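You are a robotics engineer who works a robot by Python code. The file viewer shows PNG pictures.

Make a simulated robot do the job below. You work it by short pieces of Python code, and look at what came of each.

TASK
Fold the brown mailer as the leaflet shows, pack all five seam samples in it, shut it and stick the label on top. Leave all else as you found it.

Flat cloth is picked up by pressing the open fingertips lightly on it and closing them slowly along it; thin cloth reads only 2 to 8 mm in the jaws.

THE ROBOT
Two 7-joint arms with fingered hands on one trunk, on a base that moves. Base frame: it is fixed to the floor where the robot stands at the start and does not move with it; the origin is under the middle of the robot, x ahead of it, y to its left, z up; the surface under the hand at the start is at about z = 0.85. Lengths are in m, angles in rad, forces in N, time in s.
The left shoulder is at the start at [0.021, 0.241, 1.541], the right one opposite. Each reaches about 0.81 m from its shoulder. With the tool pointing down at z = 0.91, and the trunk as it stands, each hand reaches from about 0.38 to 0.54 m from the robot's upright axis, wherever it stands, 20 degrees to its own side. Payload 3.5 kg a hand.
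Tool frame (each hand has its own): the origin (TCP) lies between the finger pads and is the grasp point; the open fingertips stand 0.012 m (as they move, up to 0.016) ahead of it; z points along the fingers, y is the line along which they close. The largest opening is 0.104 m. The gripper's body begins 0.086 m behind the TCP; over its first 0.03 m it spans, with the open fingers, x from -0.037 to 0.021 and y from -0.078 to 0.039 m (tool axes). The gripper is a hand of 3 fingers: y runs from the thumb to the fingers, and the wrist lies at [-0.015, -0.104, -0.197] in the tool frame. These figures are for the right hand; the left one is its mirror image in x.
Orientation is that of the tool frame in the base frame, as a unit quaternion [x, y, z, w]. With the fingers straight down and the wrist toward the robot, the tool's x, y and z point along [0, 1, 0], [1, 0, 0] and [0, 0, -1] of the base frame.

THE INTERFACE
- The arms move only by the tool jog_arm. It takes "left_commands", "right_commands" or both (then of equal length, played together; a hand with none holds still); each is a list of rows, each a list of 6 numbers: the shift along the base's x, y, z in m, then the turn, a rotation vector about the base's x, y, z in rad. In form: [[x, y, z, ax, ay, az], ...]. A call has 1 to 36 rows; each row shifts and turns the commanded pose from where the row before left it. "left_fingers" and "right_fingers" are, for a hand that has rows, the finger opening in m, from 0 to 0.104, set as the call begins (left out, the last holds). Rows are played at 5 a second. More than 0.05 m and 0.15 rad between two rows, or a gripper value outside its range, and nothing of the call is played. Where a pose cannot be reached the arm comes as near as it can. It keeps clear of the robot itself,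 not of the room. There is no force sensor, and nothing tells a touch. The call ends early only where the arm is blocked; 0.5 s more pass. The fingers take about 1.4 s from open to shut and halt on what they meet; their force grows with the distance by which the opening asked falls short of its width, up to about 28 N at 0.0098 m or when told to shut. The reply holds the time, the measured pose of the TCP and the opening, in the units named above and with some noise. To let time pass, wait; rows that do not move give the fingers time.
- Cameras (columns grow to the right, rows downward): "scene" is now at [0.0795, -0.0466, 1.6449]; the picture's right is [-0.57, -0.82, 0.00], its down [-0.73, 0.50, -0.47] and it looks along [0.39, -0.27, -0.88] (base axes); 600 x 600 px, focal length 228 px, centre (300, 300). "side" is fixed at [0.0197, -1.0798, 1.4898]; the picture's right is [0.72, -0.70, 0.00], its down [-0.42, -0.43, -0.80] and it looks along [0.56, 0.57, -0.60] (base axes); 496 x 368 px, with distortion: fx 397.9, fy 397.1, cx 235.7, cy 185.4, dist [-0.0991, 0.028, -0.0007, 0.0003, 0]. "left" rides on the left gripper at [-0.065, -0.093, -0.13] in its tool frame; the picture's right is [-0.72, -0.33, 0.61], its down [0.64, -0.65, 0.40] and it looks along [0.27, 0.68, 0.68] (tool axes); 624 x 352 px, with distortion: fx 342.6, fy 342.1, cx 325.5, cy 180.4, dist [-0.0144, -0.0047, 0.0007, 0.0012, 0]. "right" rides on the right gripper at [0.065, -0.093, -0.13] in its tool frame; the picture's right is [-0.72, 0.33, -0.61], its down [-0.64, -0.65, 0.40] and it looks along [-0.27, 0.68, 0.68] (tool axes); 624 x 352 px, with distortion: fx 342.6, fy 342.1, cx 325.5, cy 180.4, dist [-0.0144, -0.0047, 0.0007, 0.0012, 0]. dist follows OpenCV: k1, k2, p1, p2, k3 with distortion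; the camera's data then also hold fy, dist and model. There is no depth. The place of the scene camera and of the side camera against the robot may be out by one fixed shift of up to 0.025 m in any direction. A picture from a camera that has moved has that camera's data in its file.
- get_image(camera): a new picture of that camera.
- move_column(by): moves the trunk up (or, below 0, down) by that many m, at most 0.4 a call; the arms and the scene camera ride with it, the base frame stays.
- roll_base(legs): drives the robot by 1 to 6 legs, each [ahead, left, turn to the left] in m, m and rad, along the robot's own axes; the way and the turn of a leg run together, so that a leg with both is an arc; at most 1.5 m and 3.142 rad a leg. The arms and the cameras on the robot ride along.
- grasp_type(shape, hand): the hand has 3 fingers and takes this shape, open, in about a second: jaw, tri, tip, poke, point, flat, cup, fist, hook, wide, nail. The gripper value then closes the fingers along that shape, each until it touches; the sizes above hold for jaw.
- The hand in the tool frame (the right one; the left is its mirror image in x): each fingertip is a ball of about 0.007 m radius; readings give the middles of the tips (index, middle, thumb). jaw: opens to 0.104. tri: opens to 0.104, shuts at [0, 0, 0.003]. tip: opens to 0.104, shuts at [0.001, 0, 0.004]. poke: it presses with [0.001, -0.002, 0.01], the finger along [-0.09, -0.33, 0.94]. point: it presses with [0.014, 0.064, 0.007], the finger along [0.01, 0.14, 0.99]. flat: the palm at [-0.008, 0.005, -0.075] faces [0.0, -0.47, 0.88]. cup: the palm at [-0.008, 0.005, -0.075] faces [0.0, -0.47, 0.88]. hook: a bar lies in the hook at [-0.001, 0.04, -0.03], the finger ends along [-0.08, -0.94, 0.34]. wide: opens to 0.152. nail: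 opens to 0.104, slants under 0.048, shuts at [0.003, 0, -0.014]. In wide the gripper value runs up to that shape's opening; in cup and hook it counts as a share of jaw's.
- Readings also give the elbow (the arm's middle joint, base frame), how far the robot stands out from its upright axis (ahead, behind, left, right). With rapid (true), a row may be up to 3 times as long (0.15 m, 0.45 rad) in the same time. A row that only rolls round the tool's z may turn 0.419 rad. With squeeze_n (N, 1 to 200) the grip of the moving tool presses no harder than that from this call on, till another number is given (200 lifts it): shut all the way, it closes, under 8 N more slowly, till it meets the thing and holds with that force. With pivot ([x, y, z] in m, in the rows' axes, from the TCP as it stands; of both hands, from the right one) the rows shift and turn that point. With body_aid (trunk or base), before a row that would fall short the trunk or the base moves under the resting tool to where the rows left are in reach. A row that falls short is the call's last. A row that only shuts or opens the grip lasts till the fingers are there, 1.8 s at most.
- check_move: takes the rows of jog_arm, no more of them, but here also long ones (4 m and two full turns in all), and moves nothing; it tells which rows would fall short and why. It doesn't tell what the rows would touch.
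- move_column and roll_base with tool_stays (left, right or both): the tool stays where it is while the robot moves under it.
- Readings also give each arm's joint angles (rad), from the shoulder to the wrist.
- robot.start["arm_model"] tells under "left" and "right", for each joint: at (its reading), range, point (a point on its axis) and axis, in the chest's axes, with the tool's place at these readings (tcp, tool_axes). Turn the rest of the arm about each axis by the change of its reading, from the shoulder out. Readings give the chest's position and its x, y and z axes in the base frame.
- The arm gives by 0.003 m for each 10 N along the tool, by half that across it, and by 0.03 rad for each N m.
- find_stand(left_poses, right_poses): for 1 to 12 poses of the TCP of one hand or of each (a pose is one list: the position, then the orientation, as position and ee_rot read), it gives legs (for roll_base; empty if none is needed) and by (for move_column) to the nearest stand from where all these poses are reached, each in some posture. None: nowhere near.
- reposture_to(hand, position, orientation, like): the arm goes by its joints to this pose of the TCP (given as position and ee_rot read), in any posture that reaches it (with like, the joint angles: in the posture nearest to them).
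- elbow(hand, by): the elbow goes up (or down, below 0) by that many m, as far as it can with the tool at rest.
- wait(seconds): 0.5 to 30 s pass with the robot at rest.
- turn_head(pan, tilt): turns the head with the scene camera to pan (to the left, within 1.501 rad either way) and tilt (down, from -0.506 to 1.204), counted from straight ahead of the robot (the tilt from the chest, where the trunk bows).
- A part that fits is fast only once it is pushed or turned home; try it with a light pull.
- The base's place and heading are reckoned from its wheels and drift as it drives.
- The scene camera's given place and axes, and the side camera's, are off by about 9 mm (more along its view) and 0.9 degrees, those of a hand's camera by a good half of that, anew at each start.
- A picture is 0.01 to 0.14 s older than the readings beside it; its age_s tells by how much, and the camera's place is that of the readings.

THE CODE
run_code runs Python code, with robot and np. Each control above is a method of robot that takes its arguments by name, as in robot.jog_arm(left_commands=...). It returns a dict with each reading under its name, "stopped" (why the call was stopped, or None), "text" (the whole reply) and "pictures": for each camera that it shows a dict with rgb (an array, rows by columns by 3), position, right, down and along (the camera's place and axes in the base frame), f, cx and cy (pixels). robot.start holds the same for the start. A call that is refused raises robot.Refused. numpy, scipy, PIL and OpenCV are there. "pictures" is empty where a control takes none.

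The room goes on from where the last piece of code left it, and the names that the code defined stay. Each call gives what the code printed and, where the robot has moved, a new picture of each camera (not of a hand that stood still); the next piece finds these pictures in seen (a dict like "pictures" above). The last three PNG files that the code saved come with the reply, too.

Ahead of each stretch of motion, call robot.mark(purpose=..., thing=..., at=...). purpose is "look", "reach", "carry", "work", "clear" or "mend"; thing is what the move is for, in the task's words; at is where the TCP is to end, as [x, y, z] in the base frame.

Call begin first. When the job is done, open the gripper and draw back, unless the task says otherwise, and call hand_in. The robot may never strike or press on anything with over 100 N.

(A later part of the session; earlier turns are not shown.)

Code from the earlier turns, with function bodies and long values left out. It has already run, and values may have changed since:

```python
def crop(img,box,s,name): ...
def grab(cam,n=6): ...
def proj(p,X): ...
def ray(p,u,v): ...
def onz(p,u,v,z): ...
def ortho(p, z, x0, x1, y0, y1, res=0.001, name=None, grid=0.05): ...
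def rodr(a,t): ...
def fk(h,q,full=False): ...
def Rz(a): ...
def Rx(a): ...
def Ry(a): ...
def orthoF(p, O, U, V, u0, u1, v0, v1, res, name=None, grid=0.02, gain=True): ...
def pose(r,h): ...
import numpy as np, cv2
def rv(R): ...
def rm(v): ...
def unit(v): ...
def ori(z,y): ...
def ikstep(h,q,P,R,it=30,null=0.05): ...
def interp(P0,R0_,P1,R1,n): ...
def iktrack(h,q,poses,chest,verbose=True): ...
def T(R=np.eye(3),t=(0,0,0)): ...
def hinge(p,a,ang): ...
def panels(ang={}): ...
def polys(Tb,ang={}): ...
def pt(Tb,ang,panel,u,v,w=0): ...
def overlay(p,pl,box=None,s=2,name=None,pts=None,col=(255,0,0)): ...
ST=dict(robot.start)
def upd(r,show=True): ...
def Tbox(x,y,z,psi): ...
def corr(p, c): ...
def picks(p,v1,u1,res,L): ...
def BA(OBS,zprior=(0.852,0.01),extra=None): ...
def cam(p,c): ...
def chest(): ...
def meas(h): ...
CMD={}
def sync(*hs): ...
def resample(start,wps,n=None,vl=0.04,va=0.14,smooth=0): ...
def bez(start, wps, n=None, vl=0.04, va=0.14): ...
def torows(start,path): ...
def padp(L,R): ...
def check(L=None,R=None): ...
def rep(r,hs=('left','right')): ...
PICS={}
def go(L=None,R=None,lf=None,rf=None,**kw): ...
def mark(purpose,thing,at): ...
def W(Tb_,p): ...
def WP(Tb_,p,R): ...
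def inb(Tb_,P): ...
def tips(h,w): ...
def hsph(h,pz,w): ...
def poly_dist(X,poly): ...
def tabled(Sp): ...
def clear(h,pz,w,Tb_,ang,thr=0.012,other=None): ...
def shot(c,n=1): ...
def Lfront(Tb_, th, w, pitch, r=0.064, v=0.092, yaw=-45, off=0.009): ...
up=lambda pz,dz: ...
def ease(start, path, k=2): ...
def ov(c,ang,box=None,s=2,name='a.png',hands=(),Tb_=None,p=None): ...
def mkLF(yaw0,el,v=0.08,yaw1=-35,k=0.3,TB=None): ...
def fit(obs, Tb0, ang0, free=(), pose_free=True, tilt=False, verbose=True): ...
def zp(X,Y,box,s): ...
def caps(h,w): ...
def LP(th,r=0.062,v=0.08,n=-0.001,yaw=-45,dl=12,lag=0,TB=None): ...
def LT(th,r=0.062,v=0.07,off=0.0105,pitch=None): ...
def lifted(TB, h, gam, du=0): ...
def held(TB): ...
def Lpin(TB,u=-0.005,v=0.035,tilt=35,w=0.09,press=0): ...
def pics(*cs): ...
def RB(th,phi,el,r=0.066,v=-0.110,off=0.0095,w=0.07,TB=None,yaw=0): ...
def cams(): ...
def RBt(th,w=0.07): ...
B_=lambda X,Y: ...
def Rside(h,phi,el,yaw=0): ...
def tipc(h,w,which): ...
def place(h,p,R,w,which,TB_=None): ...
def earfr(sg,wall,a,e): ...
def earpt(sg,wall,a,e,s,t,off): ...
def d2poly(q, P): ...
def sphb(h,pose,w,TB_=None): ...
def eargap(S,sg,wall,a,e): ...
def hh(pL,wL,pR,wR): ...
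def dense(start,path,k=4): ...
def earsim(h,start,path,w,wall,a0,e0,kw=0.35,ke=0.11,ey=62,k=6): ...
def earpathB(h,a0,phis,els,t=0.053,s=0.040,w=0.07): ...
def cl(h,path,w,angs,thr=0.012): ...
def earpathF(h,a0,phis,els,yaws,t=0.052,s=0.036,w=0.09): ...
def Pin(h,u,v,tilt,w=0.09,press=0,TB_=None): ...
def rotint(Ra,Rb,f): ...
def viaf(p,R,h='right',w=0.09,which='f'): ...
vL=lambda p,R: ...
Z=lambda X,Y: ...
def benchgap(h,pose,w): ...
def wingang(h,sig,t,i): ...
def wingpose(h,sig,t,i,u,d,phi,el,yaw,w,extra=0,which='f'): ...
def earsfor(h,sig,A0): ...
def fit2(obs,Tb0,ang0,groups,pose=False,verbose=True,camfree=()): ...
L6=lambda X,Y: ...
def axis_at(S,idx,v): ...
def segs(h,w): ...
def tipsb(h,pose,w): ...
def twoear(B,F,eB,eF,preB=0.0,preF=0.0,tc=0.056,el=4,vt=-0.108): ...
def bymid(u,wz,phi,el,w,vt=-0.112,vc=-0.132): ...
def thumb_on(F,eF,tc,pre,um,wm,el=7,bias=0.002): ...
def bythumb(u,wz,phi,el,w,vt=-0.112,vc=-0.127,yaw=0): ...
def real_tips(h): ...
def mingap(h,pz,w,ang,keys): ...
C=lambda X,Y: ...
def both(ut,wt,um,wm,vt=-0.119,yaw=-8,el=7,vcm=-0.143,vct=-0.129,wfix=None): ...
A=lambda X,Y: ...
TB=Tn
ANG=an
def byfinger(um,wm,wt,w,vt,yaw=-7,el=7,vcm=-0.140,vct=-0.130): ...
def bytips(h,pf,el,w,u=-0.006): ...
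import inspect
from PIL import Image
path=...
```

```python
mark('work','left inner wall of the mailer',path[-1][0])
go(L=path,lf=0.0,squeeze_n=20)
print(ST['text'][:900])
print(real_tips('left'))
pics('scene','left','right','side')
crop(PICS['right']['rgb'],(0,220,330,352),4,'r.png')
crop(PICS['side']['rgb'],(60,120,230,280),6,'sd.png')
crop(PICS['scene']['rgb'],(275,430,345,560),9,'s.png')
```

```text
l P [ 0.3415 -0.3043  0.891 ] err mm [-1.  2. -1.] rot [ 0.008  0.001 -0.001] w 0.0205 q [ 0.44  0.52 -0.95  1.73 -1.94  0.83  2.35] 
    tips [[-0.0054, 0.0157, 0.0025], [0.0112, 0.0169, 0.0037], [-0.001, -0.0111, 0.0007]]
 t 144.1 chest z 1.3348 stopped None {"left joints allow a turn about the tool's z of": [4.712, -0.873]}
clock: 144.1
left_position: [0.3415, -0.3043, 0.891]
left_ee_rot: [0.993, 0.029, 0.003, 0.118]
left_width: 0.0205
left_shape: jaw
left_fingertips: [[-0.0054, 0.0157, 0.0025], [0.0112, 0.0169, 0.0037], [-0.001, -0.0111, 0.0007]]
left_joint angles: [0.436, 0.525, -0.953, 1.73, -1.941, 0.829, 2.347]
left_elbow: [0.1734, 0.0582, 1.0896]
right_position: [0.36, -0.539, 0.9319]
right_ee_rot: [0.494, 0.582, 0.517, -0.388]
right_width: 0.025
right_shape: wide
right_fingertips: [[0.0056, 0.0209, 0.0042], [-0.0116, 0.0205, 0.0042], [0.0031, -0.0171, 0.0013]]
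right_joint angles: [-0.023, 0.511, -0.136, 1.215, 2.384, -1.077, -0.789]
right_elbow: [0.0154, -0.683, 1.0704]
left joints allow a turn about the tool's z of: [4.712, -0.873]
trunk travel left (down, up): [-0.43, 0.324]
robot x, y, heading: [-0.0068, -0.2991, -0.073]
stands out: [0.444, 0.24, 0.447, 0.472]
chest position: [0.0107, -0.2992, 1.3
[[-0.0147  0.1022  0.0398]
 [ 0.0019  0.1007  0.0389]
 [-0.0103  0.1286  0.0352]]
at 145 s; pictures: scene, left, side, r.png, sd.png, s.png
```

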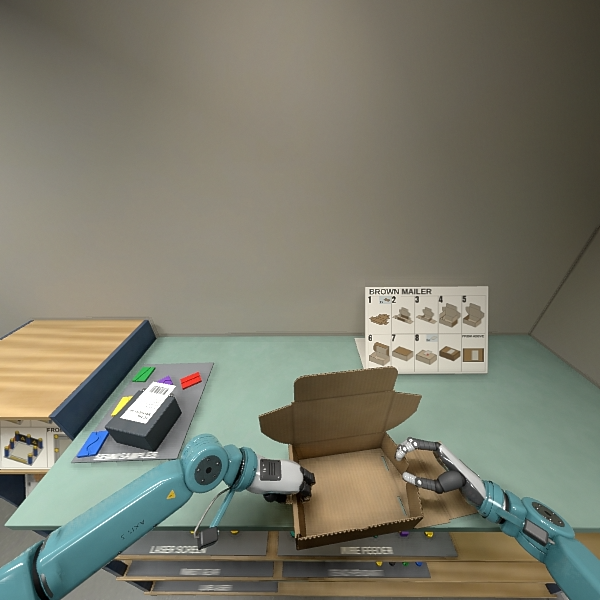

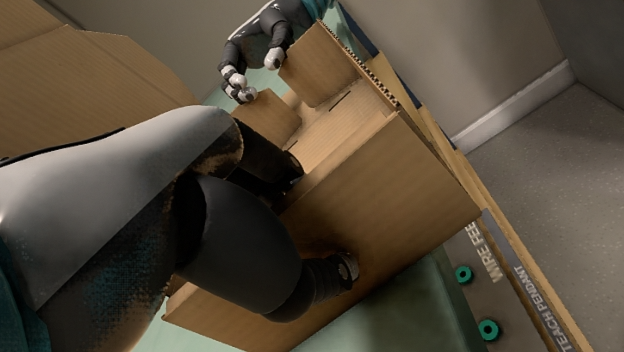

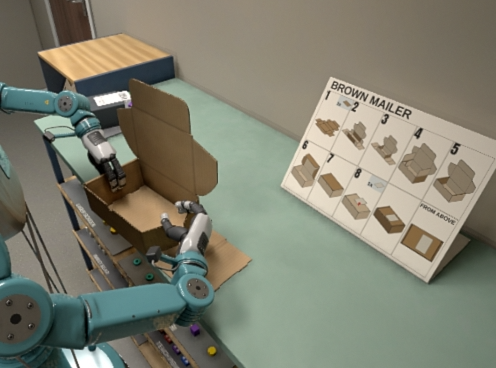

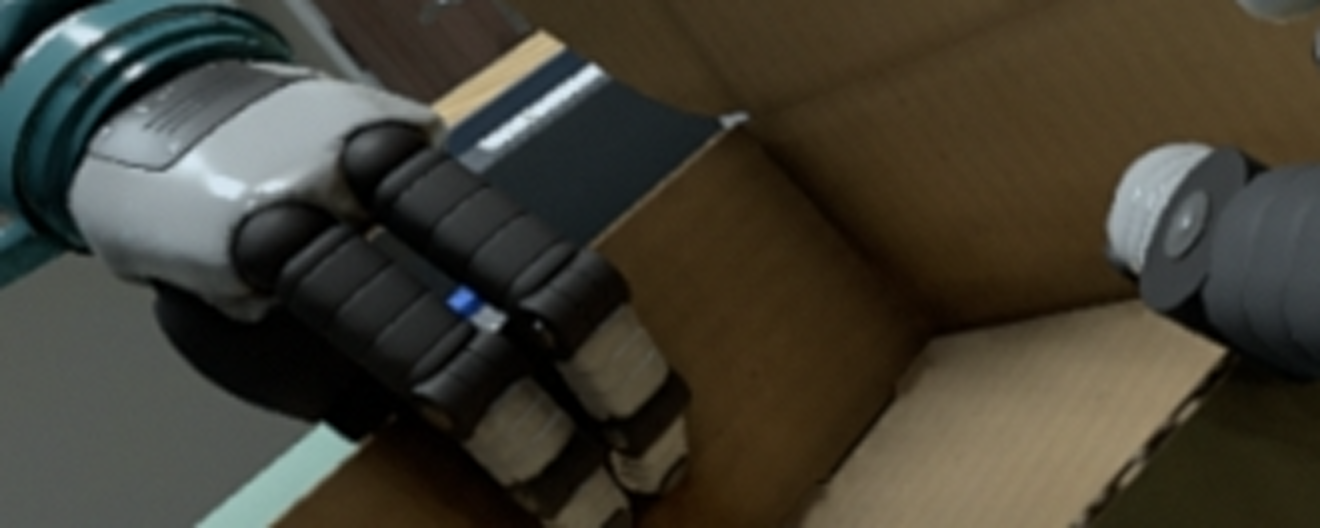

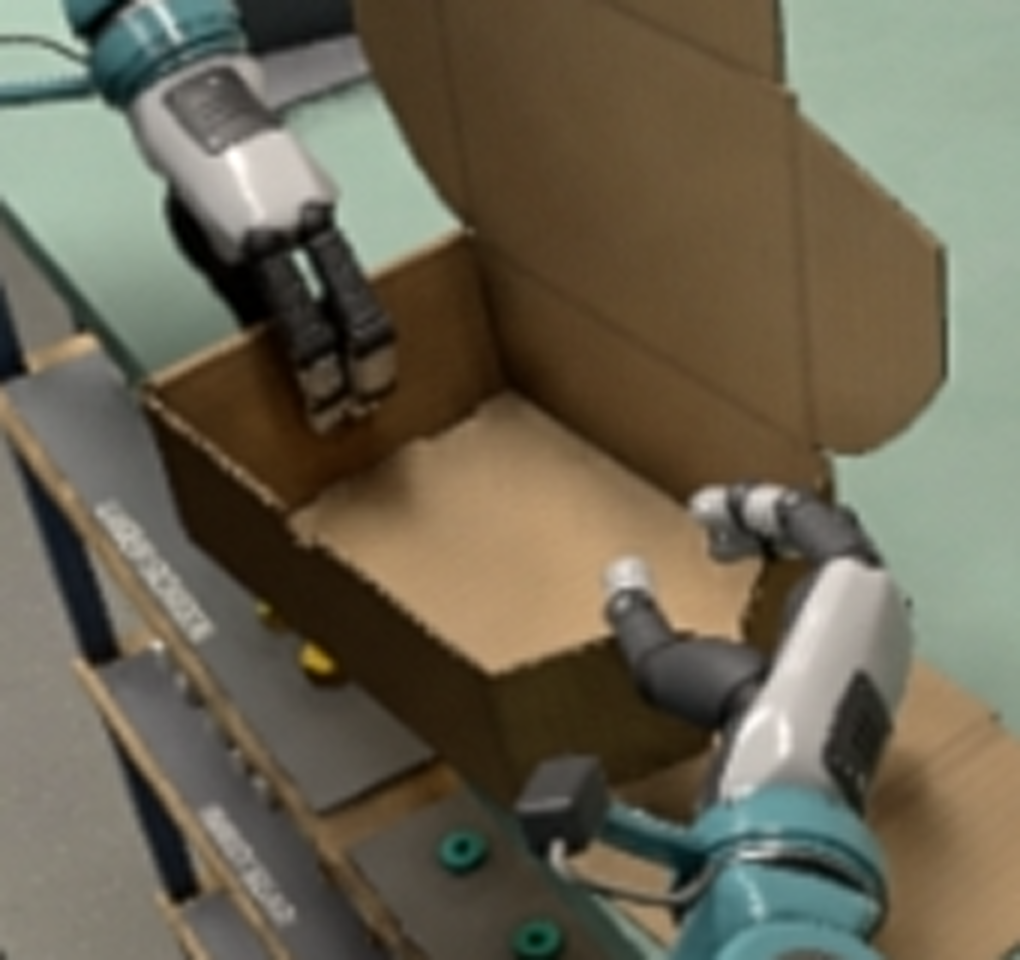

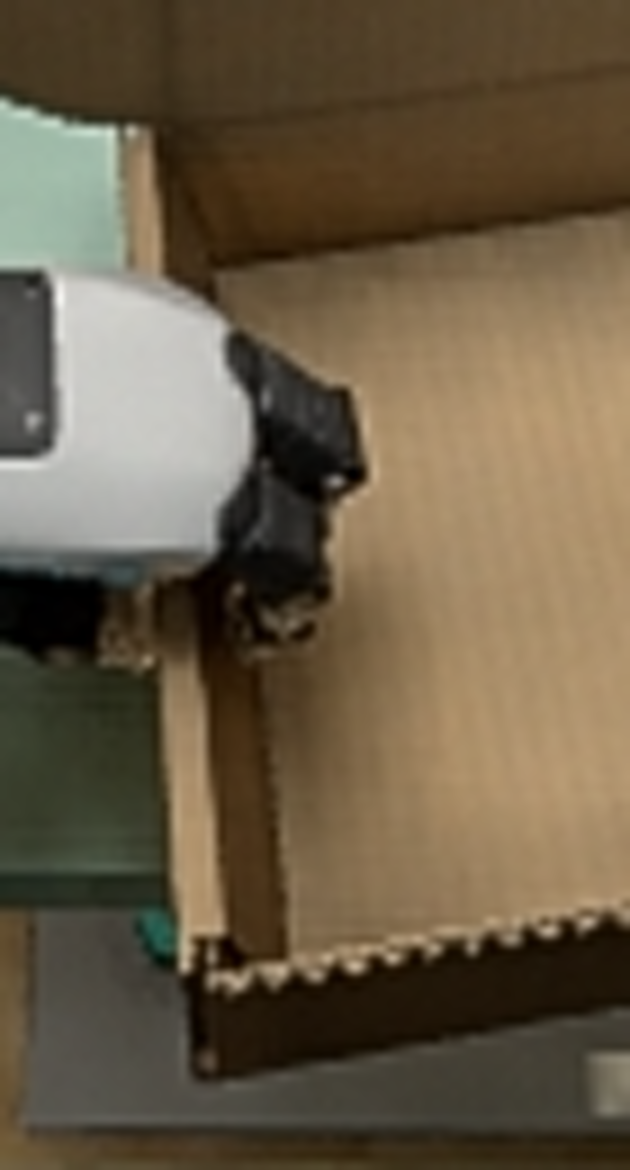

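```python
print(ST['text'][850:])
cs=cams()
A2=dict(ANG); A2.update(sL=90,tL=90,iL=90,sR=0,tR=0,iR=0)
ov(cs[0],A2,(275,430,345,560),9,'s.png',(),TB)
ov(cs[2],A2,(60,220,260,352),6,'r.png',(),TB)
crop(PICS['left']['rgb'],(280,60,500,260),5,'l.png')
```

```text
.447, 0.472]
chest position: [0.0107, -0.2992, 1.3348]
chest axes: [[0.9964, -0.0699, -0.0469], [0.07, 0.9976, -0.0004], [0.0469, -0.0029, 0.9989]]
head pan, tilt: [-0.002, 0.552]
Traceback (most recent call last):
  File "code114", line 4, in <module>
    ov(cs[0],A2,(275,430,345,560),9,'s.png',(),TB)
    ~~^^^^^^^^^^^^^^^^^^^^^^^^^^^^^^^^^^^^^^^^^^^^
  File "code17", line 11, in ov
    p=cam(p or PICS[c],c); pts=[]
               ~~~~^^^
TypeError: unhashable type: 'dict'
at 145 s; pictures: none, as the robot has not moved
```

```python
ov('scene',A2,(275,430,345,560),9,'s.png',(),TB)
ov('right',A2,(60,220,260,352),6,'r.png',(),TB)
crop(PICS['left']['rgb'],(280,60,500,260),5,'l.png')
```

```text
at 145 s; pictures: s.png, r.png, l.png
```

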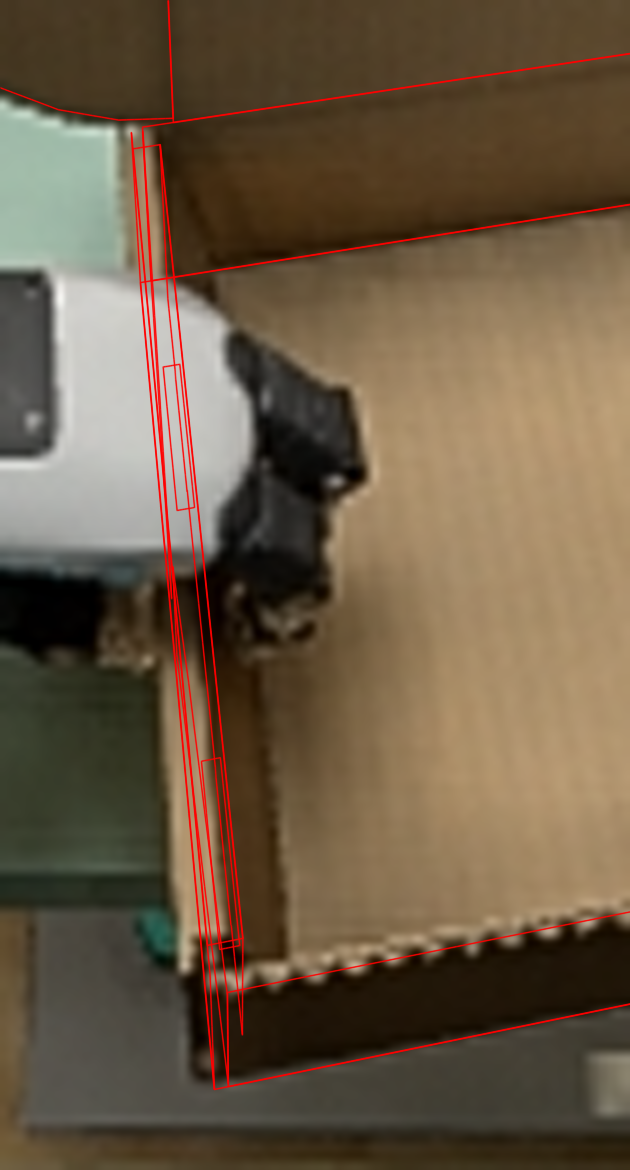

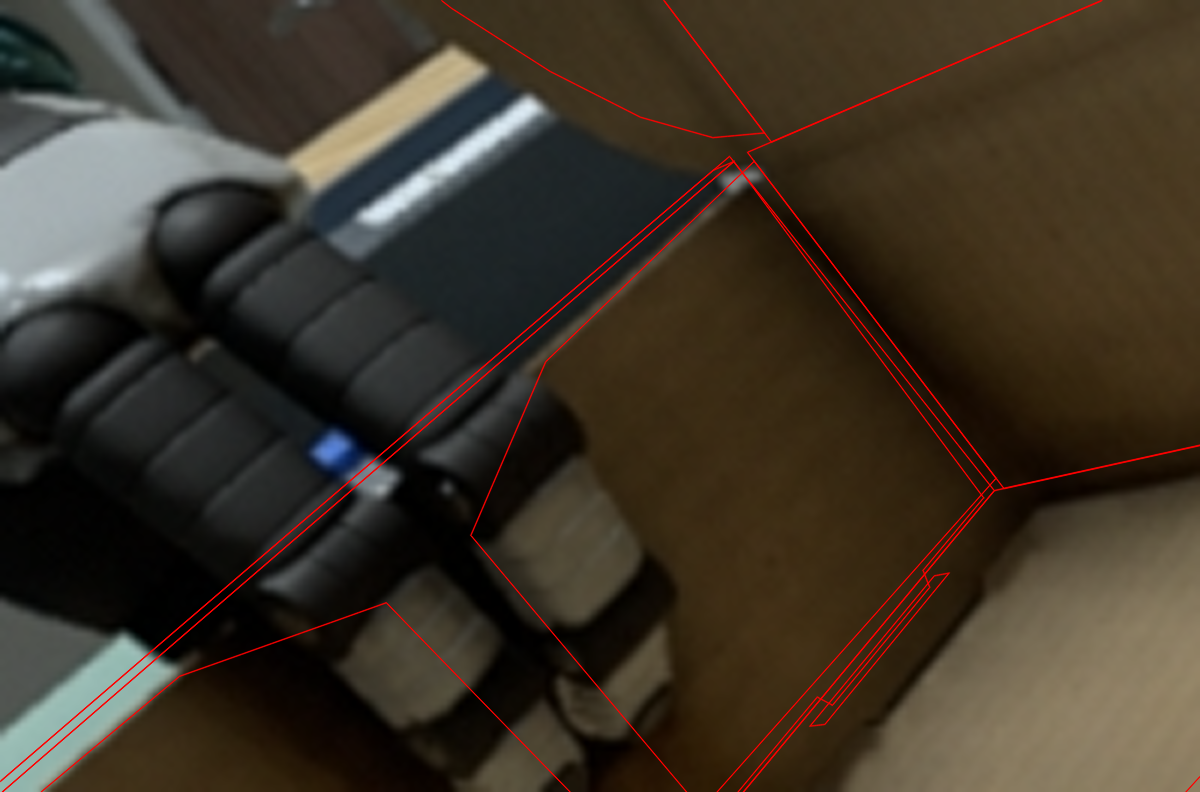

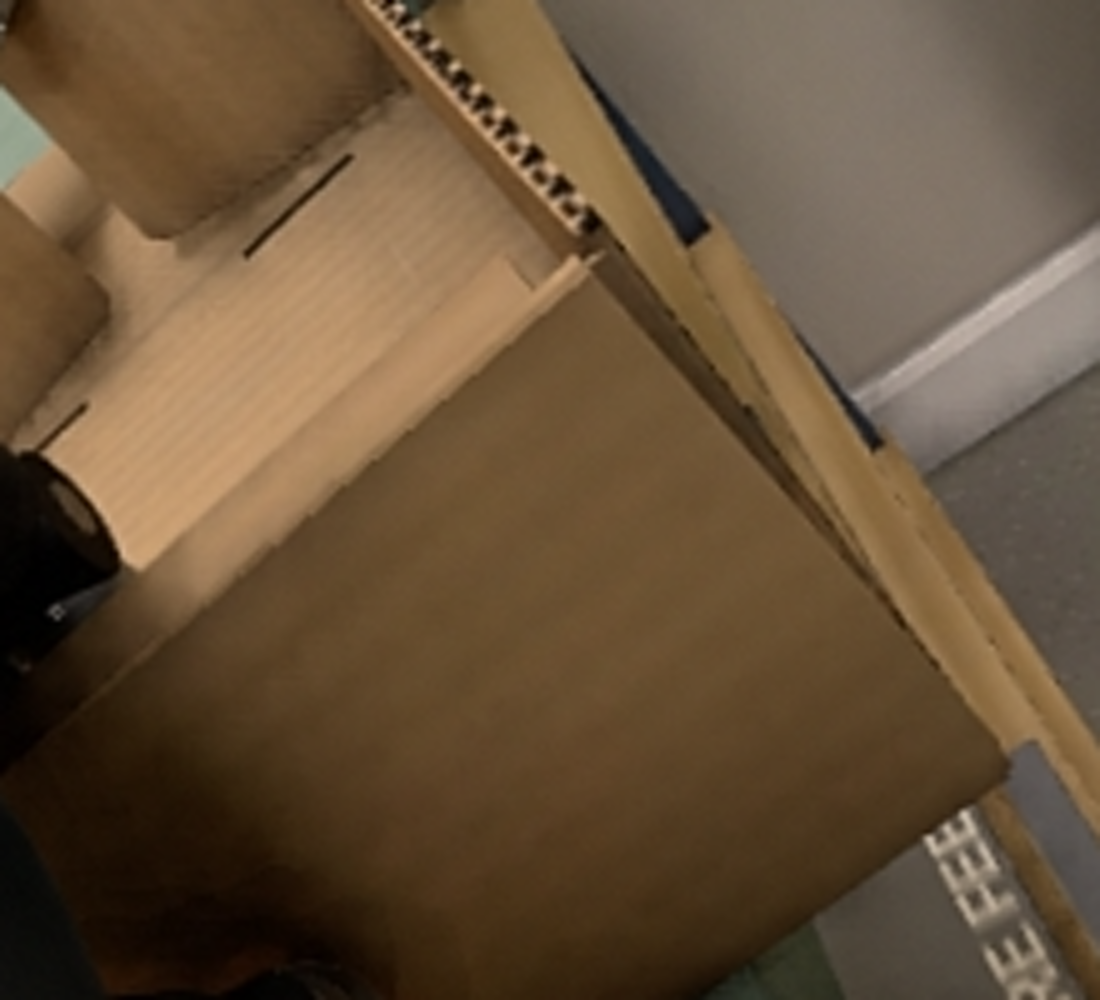

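```python
path=[WP(TB,np.array([-0.0085,v,w]),Rside('left',180,el)) for v,w,el in [(0.1158,0.040,73),(0.1155,0.0405,70),(0.1152,0.041,67),(0.115,0.041,66),(0.115,0.041,66),(0.115,0.041,66)]]
A3=dict(ANG); A3.update(sL=89,tL=75,iL=100,sR=0,tR=0,iR=0)
for p in path[:4]: print(np.round(tipsb('left',p,0.012),4).tolist(), clear('left',p,0.012,TB,A3,0.012))
print(check(L=path))
```

```text
[[-0.0145, 0.1022, 0.04], [0.0025, 0.1022, 0.04], [-0.0085, 0.1283, 0.033]] {'eBL': '9(y-14,z2)', 'eFL': '1(y-14,z2)', 'sL': '0(y-14,z2)', 'tL': '9(y32,z-43)', 'iL': '0(y12,z4)'}
[[-0.0145, 0.1019, 0.0412], [0.0025, 0.1019, 0.0412], [-0.0085, 0.1276, 0.0329]] {'eBL': '9(y-14,z2)', 'eFL': '0(y-14,z2)', 'sL': '0(y-14,z2)', 'tL': '8(y32,z-43)', 'iL': '1(y12,z4)'}
[[-0.0145, 0.1017, 0.0424], [0.0025, 0.1017, 0.0424], [-0.0085, 0.1269, 0.0328]] {'eBL': '8(y-14,z2)', 'eFL': '0(y-14,z2)', 'sL': '0(y-14,z2)', 'tL': '7(y33,z-37)', 'iL': '1(y12,z4)'}
[[-0.0145, 0.1015, 0.0426], [0.0025, 0.1015, 0.0426], [-0.0085, 0.1266, 0.0326]] {'eBL': '8(y-14,z2)', 'eFL': '0(y-14,z2)', 'sL': '-1(y-14,z2)', 'tL': '6(y33,z-37)', 'iL': '1(y12,z4)'}
check(6 rows/1): every row is in reach
True
at 145 s; pictures: scene, side
```

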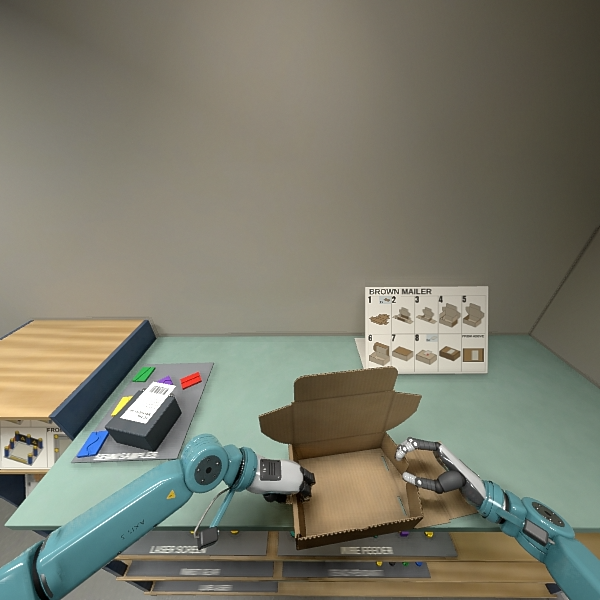

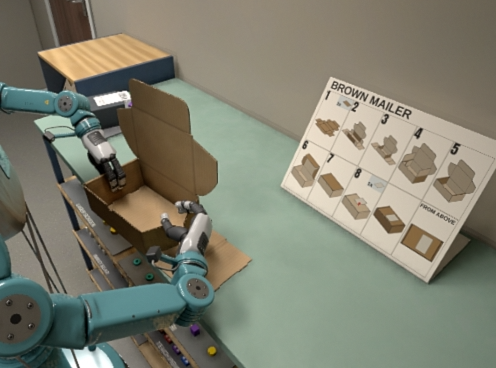

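```python
mark('work','left inner wall of the mailer',path[-1][0])
go(L=path,lf=0.0,squeeze_n=28)
print([l for l in ST['text'].split('\n') if not l.startswith(('left_','right_','chest','head','trunk','robot','stands'))])
print(real_tips('left'))
pics('scene','left','right','side')
ov('scene',A2,(275,430,345,560),9,'s.png',(),TB)
ov('right',A2,(60,220,260,352),6,'r.png',(),TB)
crop(PICS['side']['rgb'],(60,120,230,280),6,'sd.png')
```

```text
l P [ 0.3425 -0.3049  0.8909] err mm [-0.   2.4 -2.6] rot [0.012 0.003 0.002] w 0.0144 q [ 0.37  0.55 -0.91  1.67 -1.65  0.72  2.04] 
    tips [[-0.0065, 0.0125, 0.0024], [0.011, 0.0129, 0.0027], [-0.0004, -0.006, 0.0001]]
 t 146.2 chest z 1.3348 stopped None {"left joints allow a turn about the tool's z of": [4.538, -1.047]}
['clock: 146.2', "left joints allow a turn about the tool's z of: [4.538, -1.047]"]
[[-0.0148  0.1049  0.0412]
 [ 0.0027  0.1045  0.041 ]
 [-0.0088  0.1228  0.0359]]
at 146 s; pictures: scene, left, side, s.png, r.png, sd.png
```

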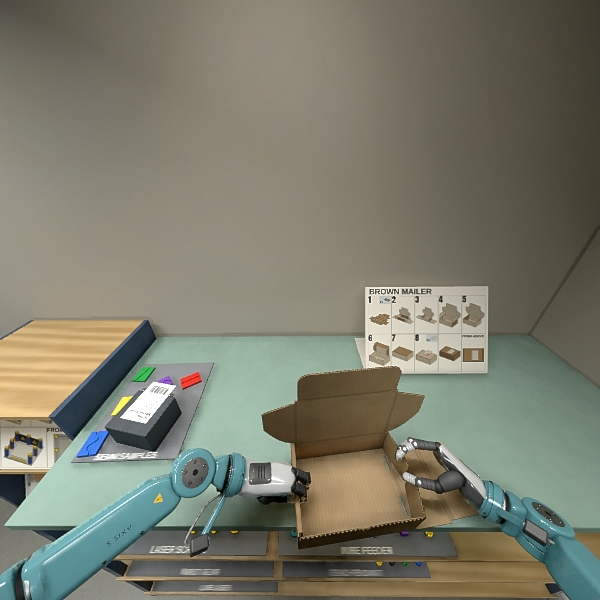

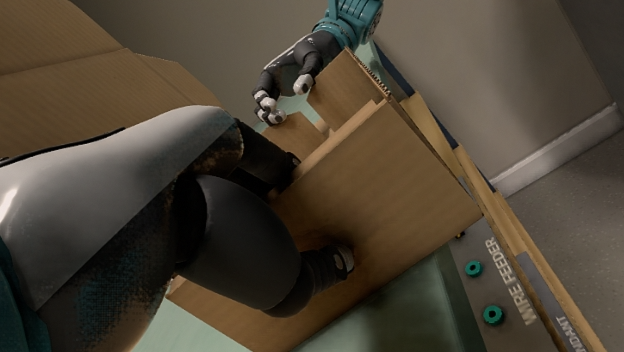

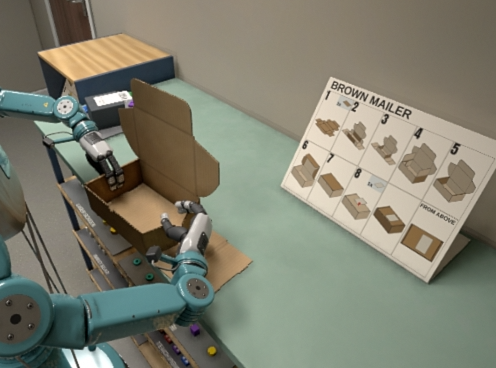

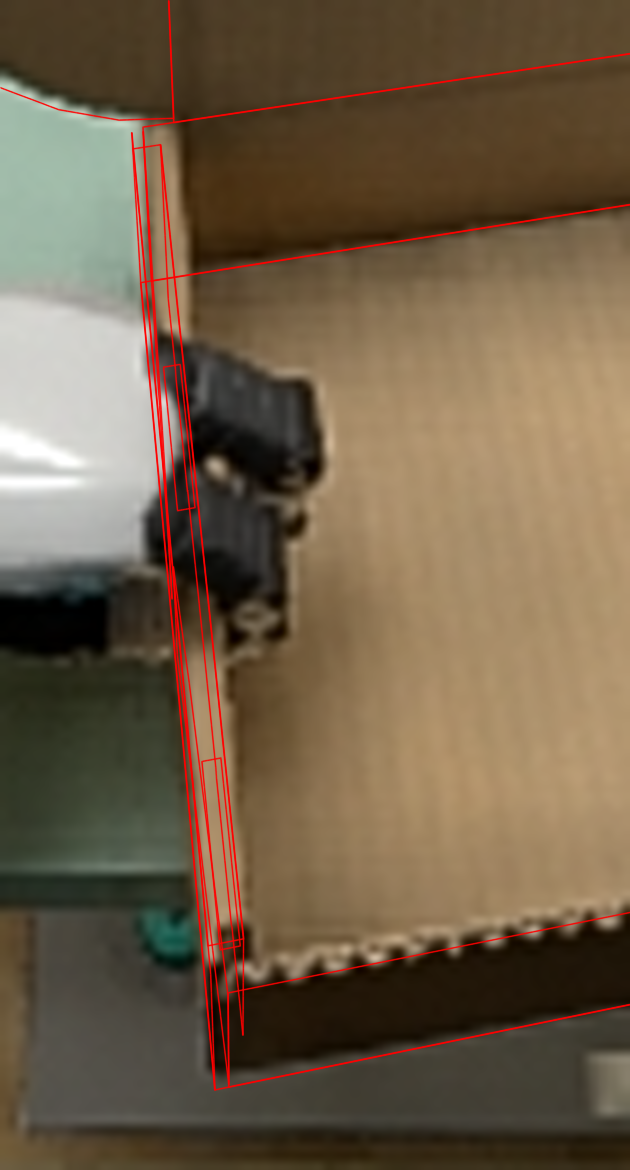

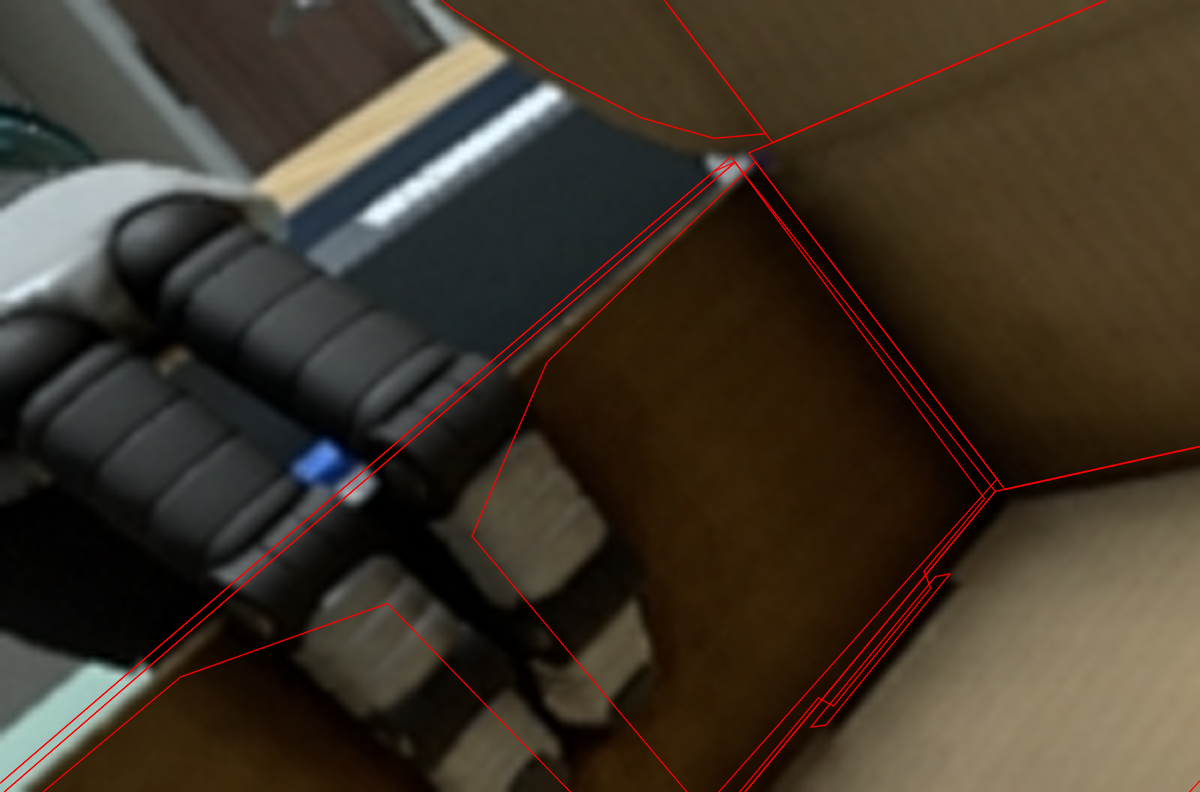

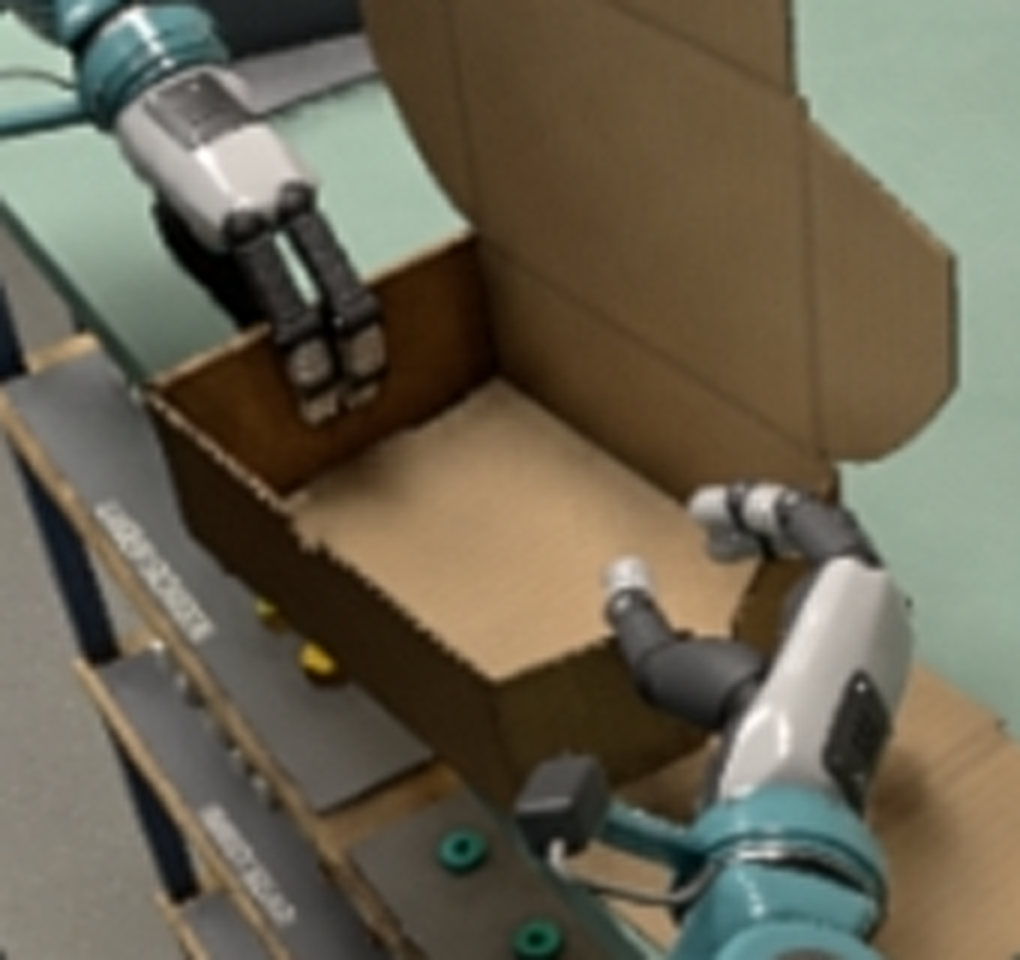

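```python
path=[WP(TB,np.array([-0.0085,v,w]),Rside('left',180,el)) for v,w,el in [(0.1152,0.0395,72),(0.1155,0.038,78),(0.1158,0.037,84),(0.116,0.036,88),(0.116,0.036,88)]]
if check(L=path):
    mark('work','left inner wall of the mailer',path[-1][0])
    go(L=path)
    print([l for l in ST['text'].split('\n') if not l.startswith(('left_','right_','chest','head','trunk','robot','stands'))])
    print(real_tips('left'))
    pics('scene','left','right','side')
    ov('scene',A2,(275,430,345,560),9,'s.png',(),TB)
    ov('right',A2,(60,220,260,352),6,'r.png',(),TB)
    crop(PICS['left']['rgb'],(280,60,500,260),5,'l.png')
```

```text
check(5 rows/1): every row is in reach
 l P [ 0.3418 -0.3055  0.8892] err mm [-0.7  0.8  0.7] rot [-0.005  0.001 -0.005] w 0.0134 q [ 0.54  0.47 -1.04  1.75 -2.15  1.    2.6 ] 
    tips [[-0.0059, 0.0108, 0.0017], [0.0103, 0.0106, 0.0001], [-0.0006, -0.0086, 0.0004]]
 t 147.4 chest z 1.3349 stopped None {"left joints allow a turn about the tool's z of": [5.061, -0.524]}
['clock: 147.4', "left joints allow a turn about the tool's z of: [5.061, -0.524]"]
[[-0.0151  0.106   0.0354]
 [ 0.0011  0.1062  0.037 ]
 [-0.0097  0.1254  0.036 ]]
at 147 s; pictures: scene, left, side, s.png, r.png, l.png
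```

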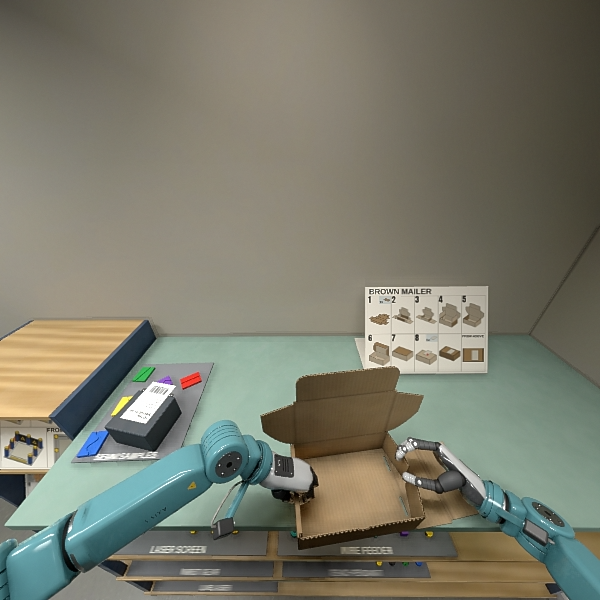

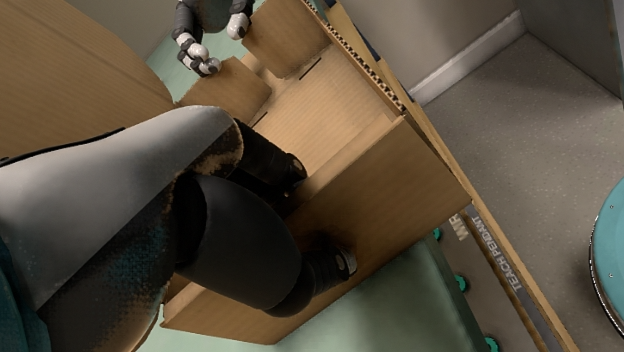

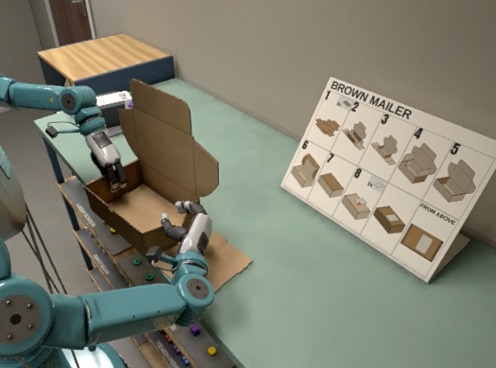

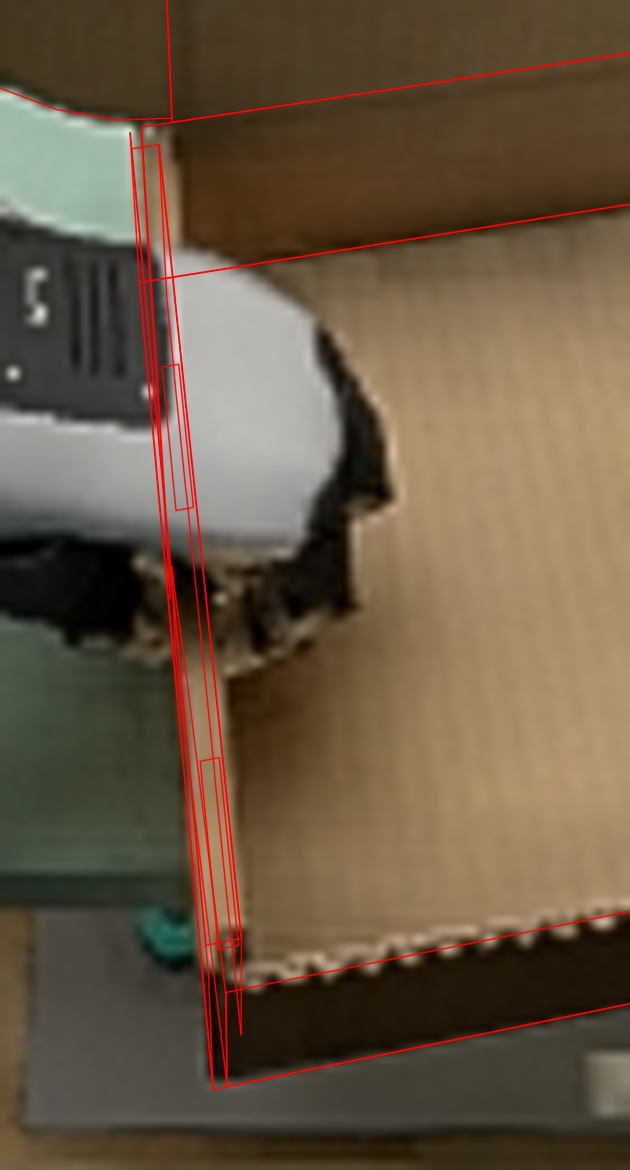

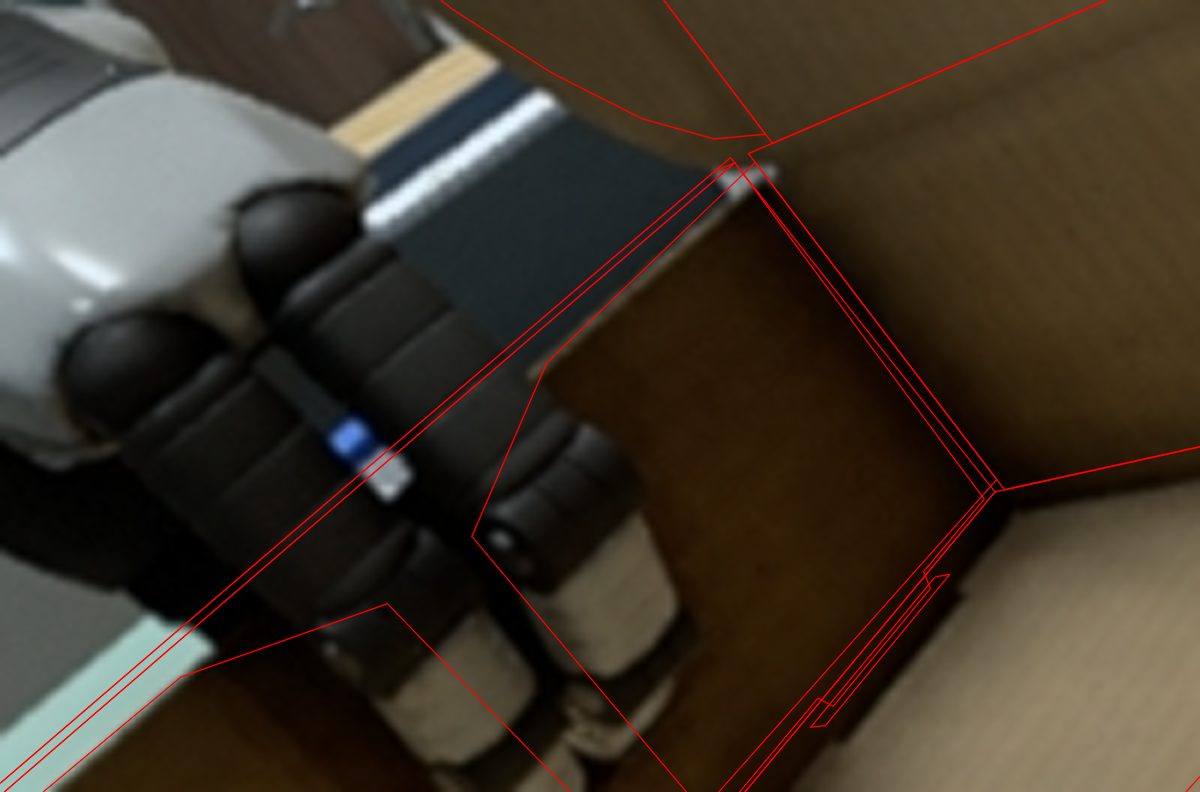

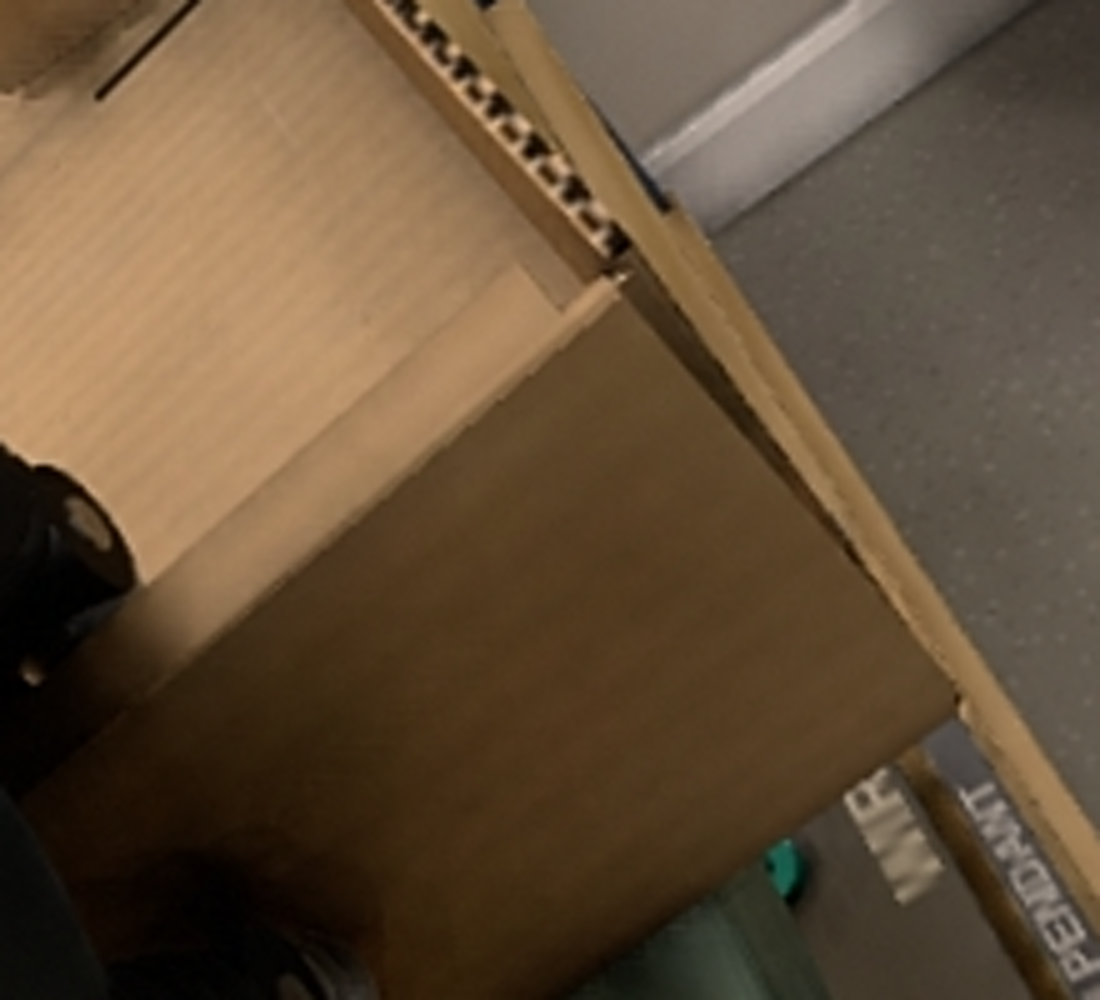

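```python
def cropg(img,box,s,name,g=0.5,gain=1.0):
    a=(np.clip((img.astype(float)/255*gain),0,1)**g*255).astype(np.uint8)
    crop(a,box,s,name)
acc={c:[] for c in ['right','side','left']}
for k in range(8):
    pics('right','side','left')
    for c in acc: acc[c].append(PICS[c]['rgb'].astype(float))
cropg(np.mean(acc['right'],0),(160,230,260,352),9,'r.png',0.6,2.0)
cropg(np.mean(acc['side'],0),(80,150,160,220),13,'sd.png',0.6,1.5)
print(ST['text'])
```

```text
clock: 147.4
left_position: [0.3418, -0.3055, 0.8892]
left_ee_rot: [0.999, 0.027, 0.0, 0.02]
left_width: 0.0134
left_shape: jaw
left_fingertips: [[-0.0059, 0.0108, 0.0017], [0.0103, 0.0106, 0.0001], [-0.0006, -0.0086, 0.0004]]
left_joint angles: [0.543, 0.469, -1.045, 1.747, -2.15, 0.997, 2.599]
left_elbow: [0.1996, 0.0428, 1.0952]
right_position: [0.3599, -0.5391, 0.932]
right_ee_rot: [0.494, 0.582, 0.517, -0.387]
right_width: 0.0249
right_shape: wide
right_fingertips: [[0.0056, 0.0209, 0.0042], [-0.0106, 0.0203, 0.0045], [0.0031, -0.0171, 0.0013]]
right_joint angles: [-0.023, 0.511, -0.136, 1.216, 2.384, -1.077, -0.789]
right_elbow: [0.0154, -0.683, 1.0704]
left joints allow a turn about the tool's z of: [5.061, -0.524]
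trunk travel left (down, up): [-0.43, 0.324]
robot x, y, heading: [-0.0068, -0.2992, -0.073]
stands out: [0.444, 0.24, 0.427, 0.472]
chest position: [0.0099, -0.2999, 1.3349]
chest axes: [[0.9964, -0.07, -0.0469], [0.0701, 0.9975, -0.0001], [0.0468, -0.0032, 0.9989]]
head pan, tilt: [-0.002, 0.552]
at 147 s; pictures: r.png, sd.png
```

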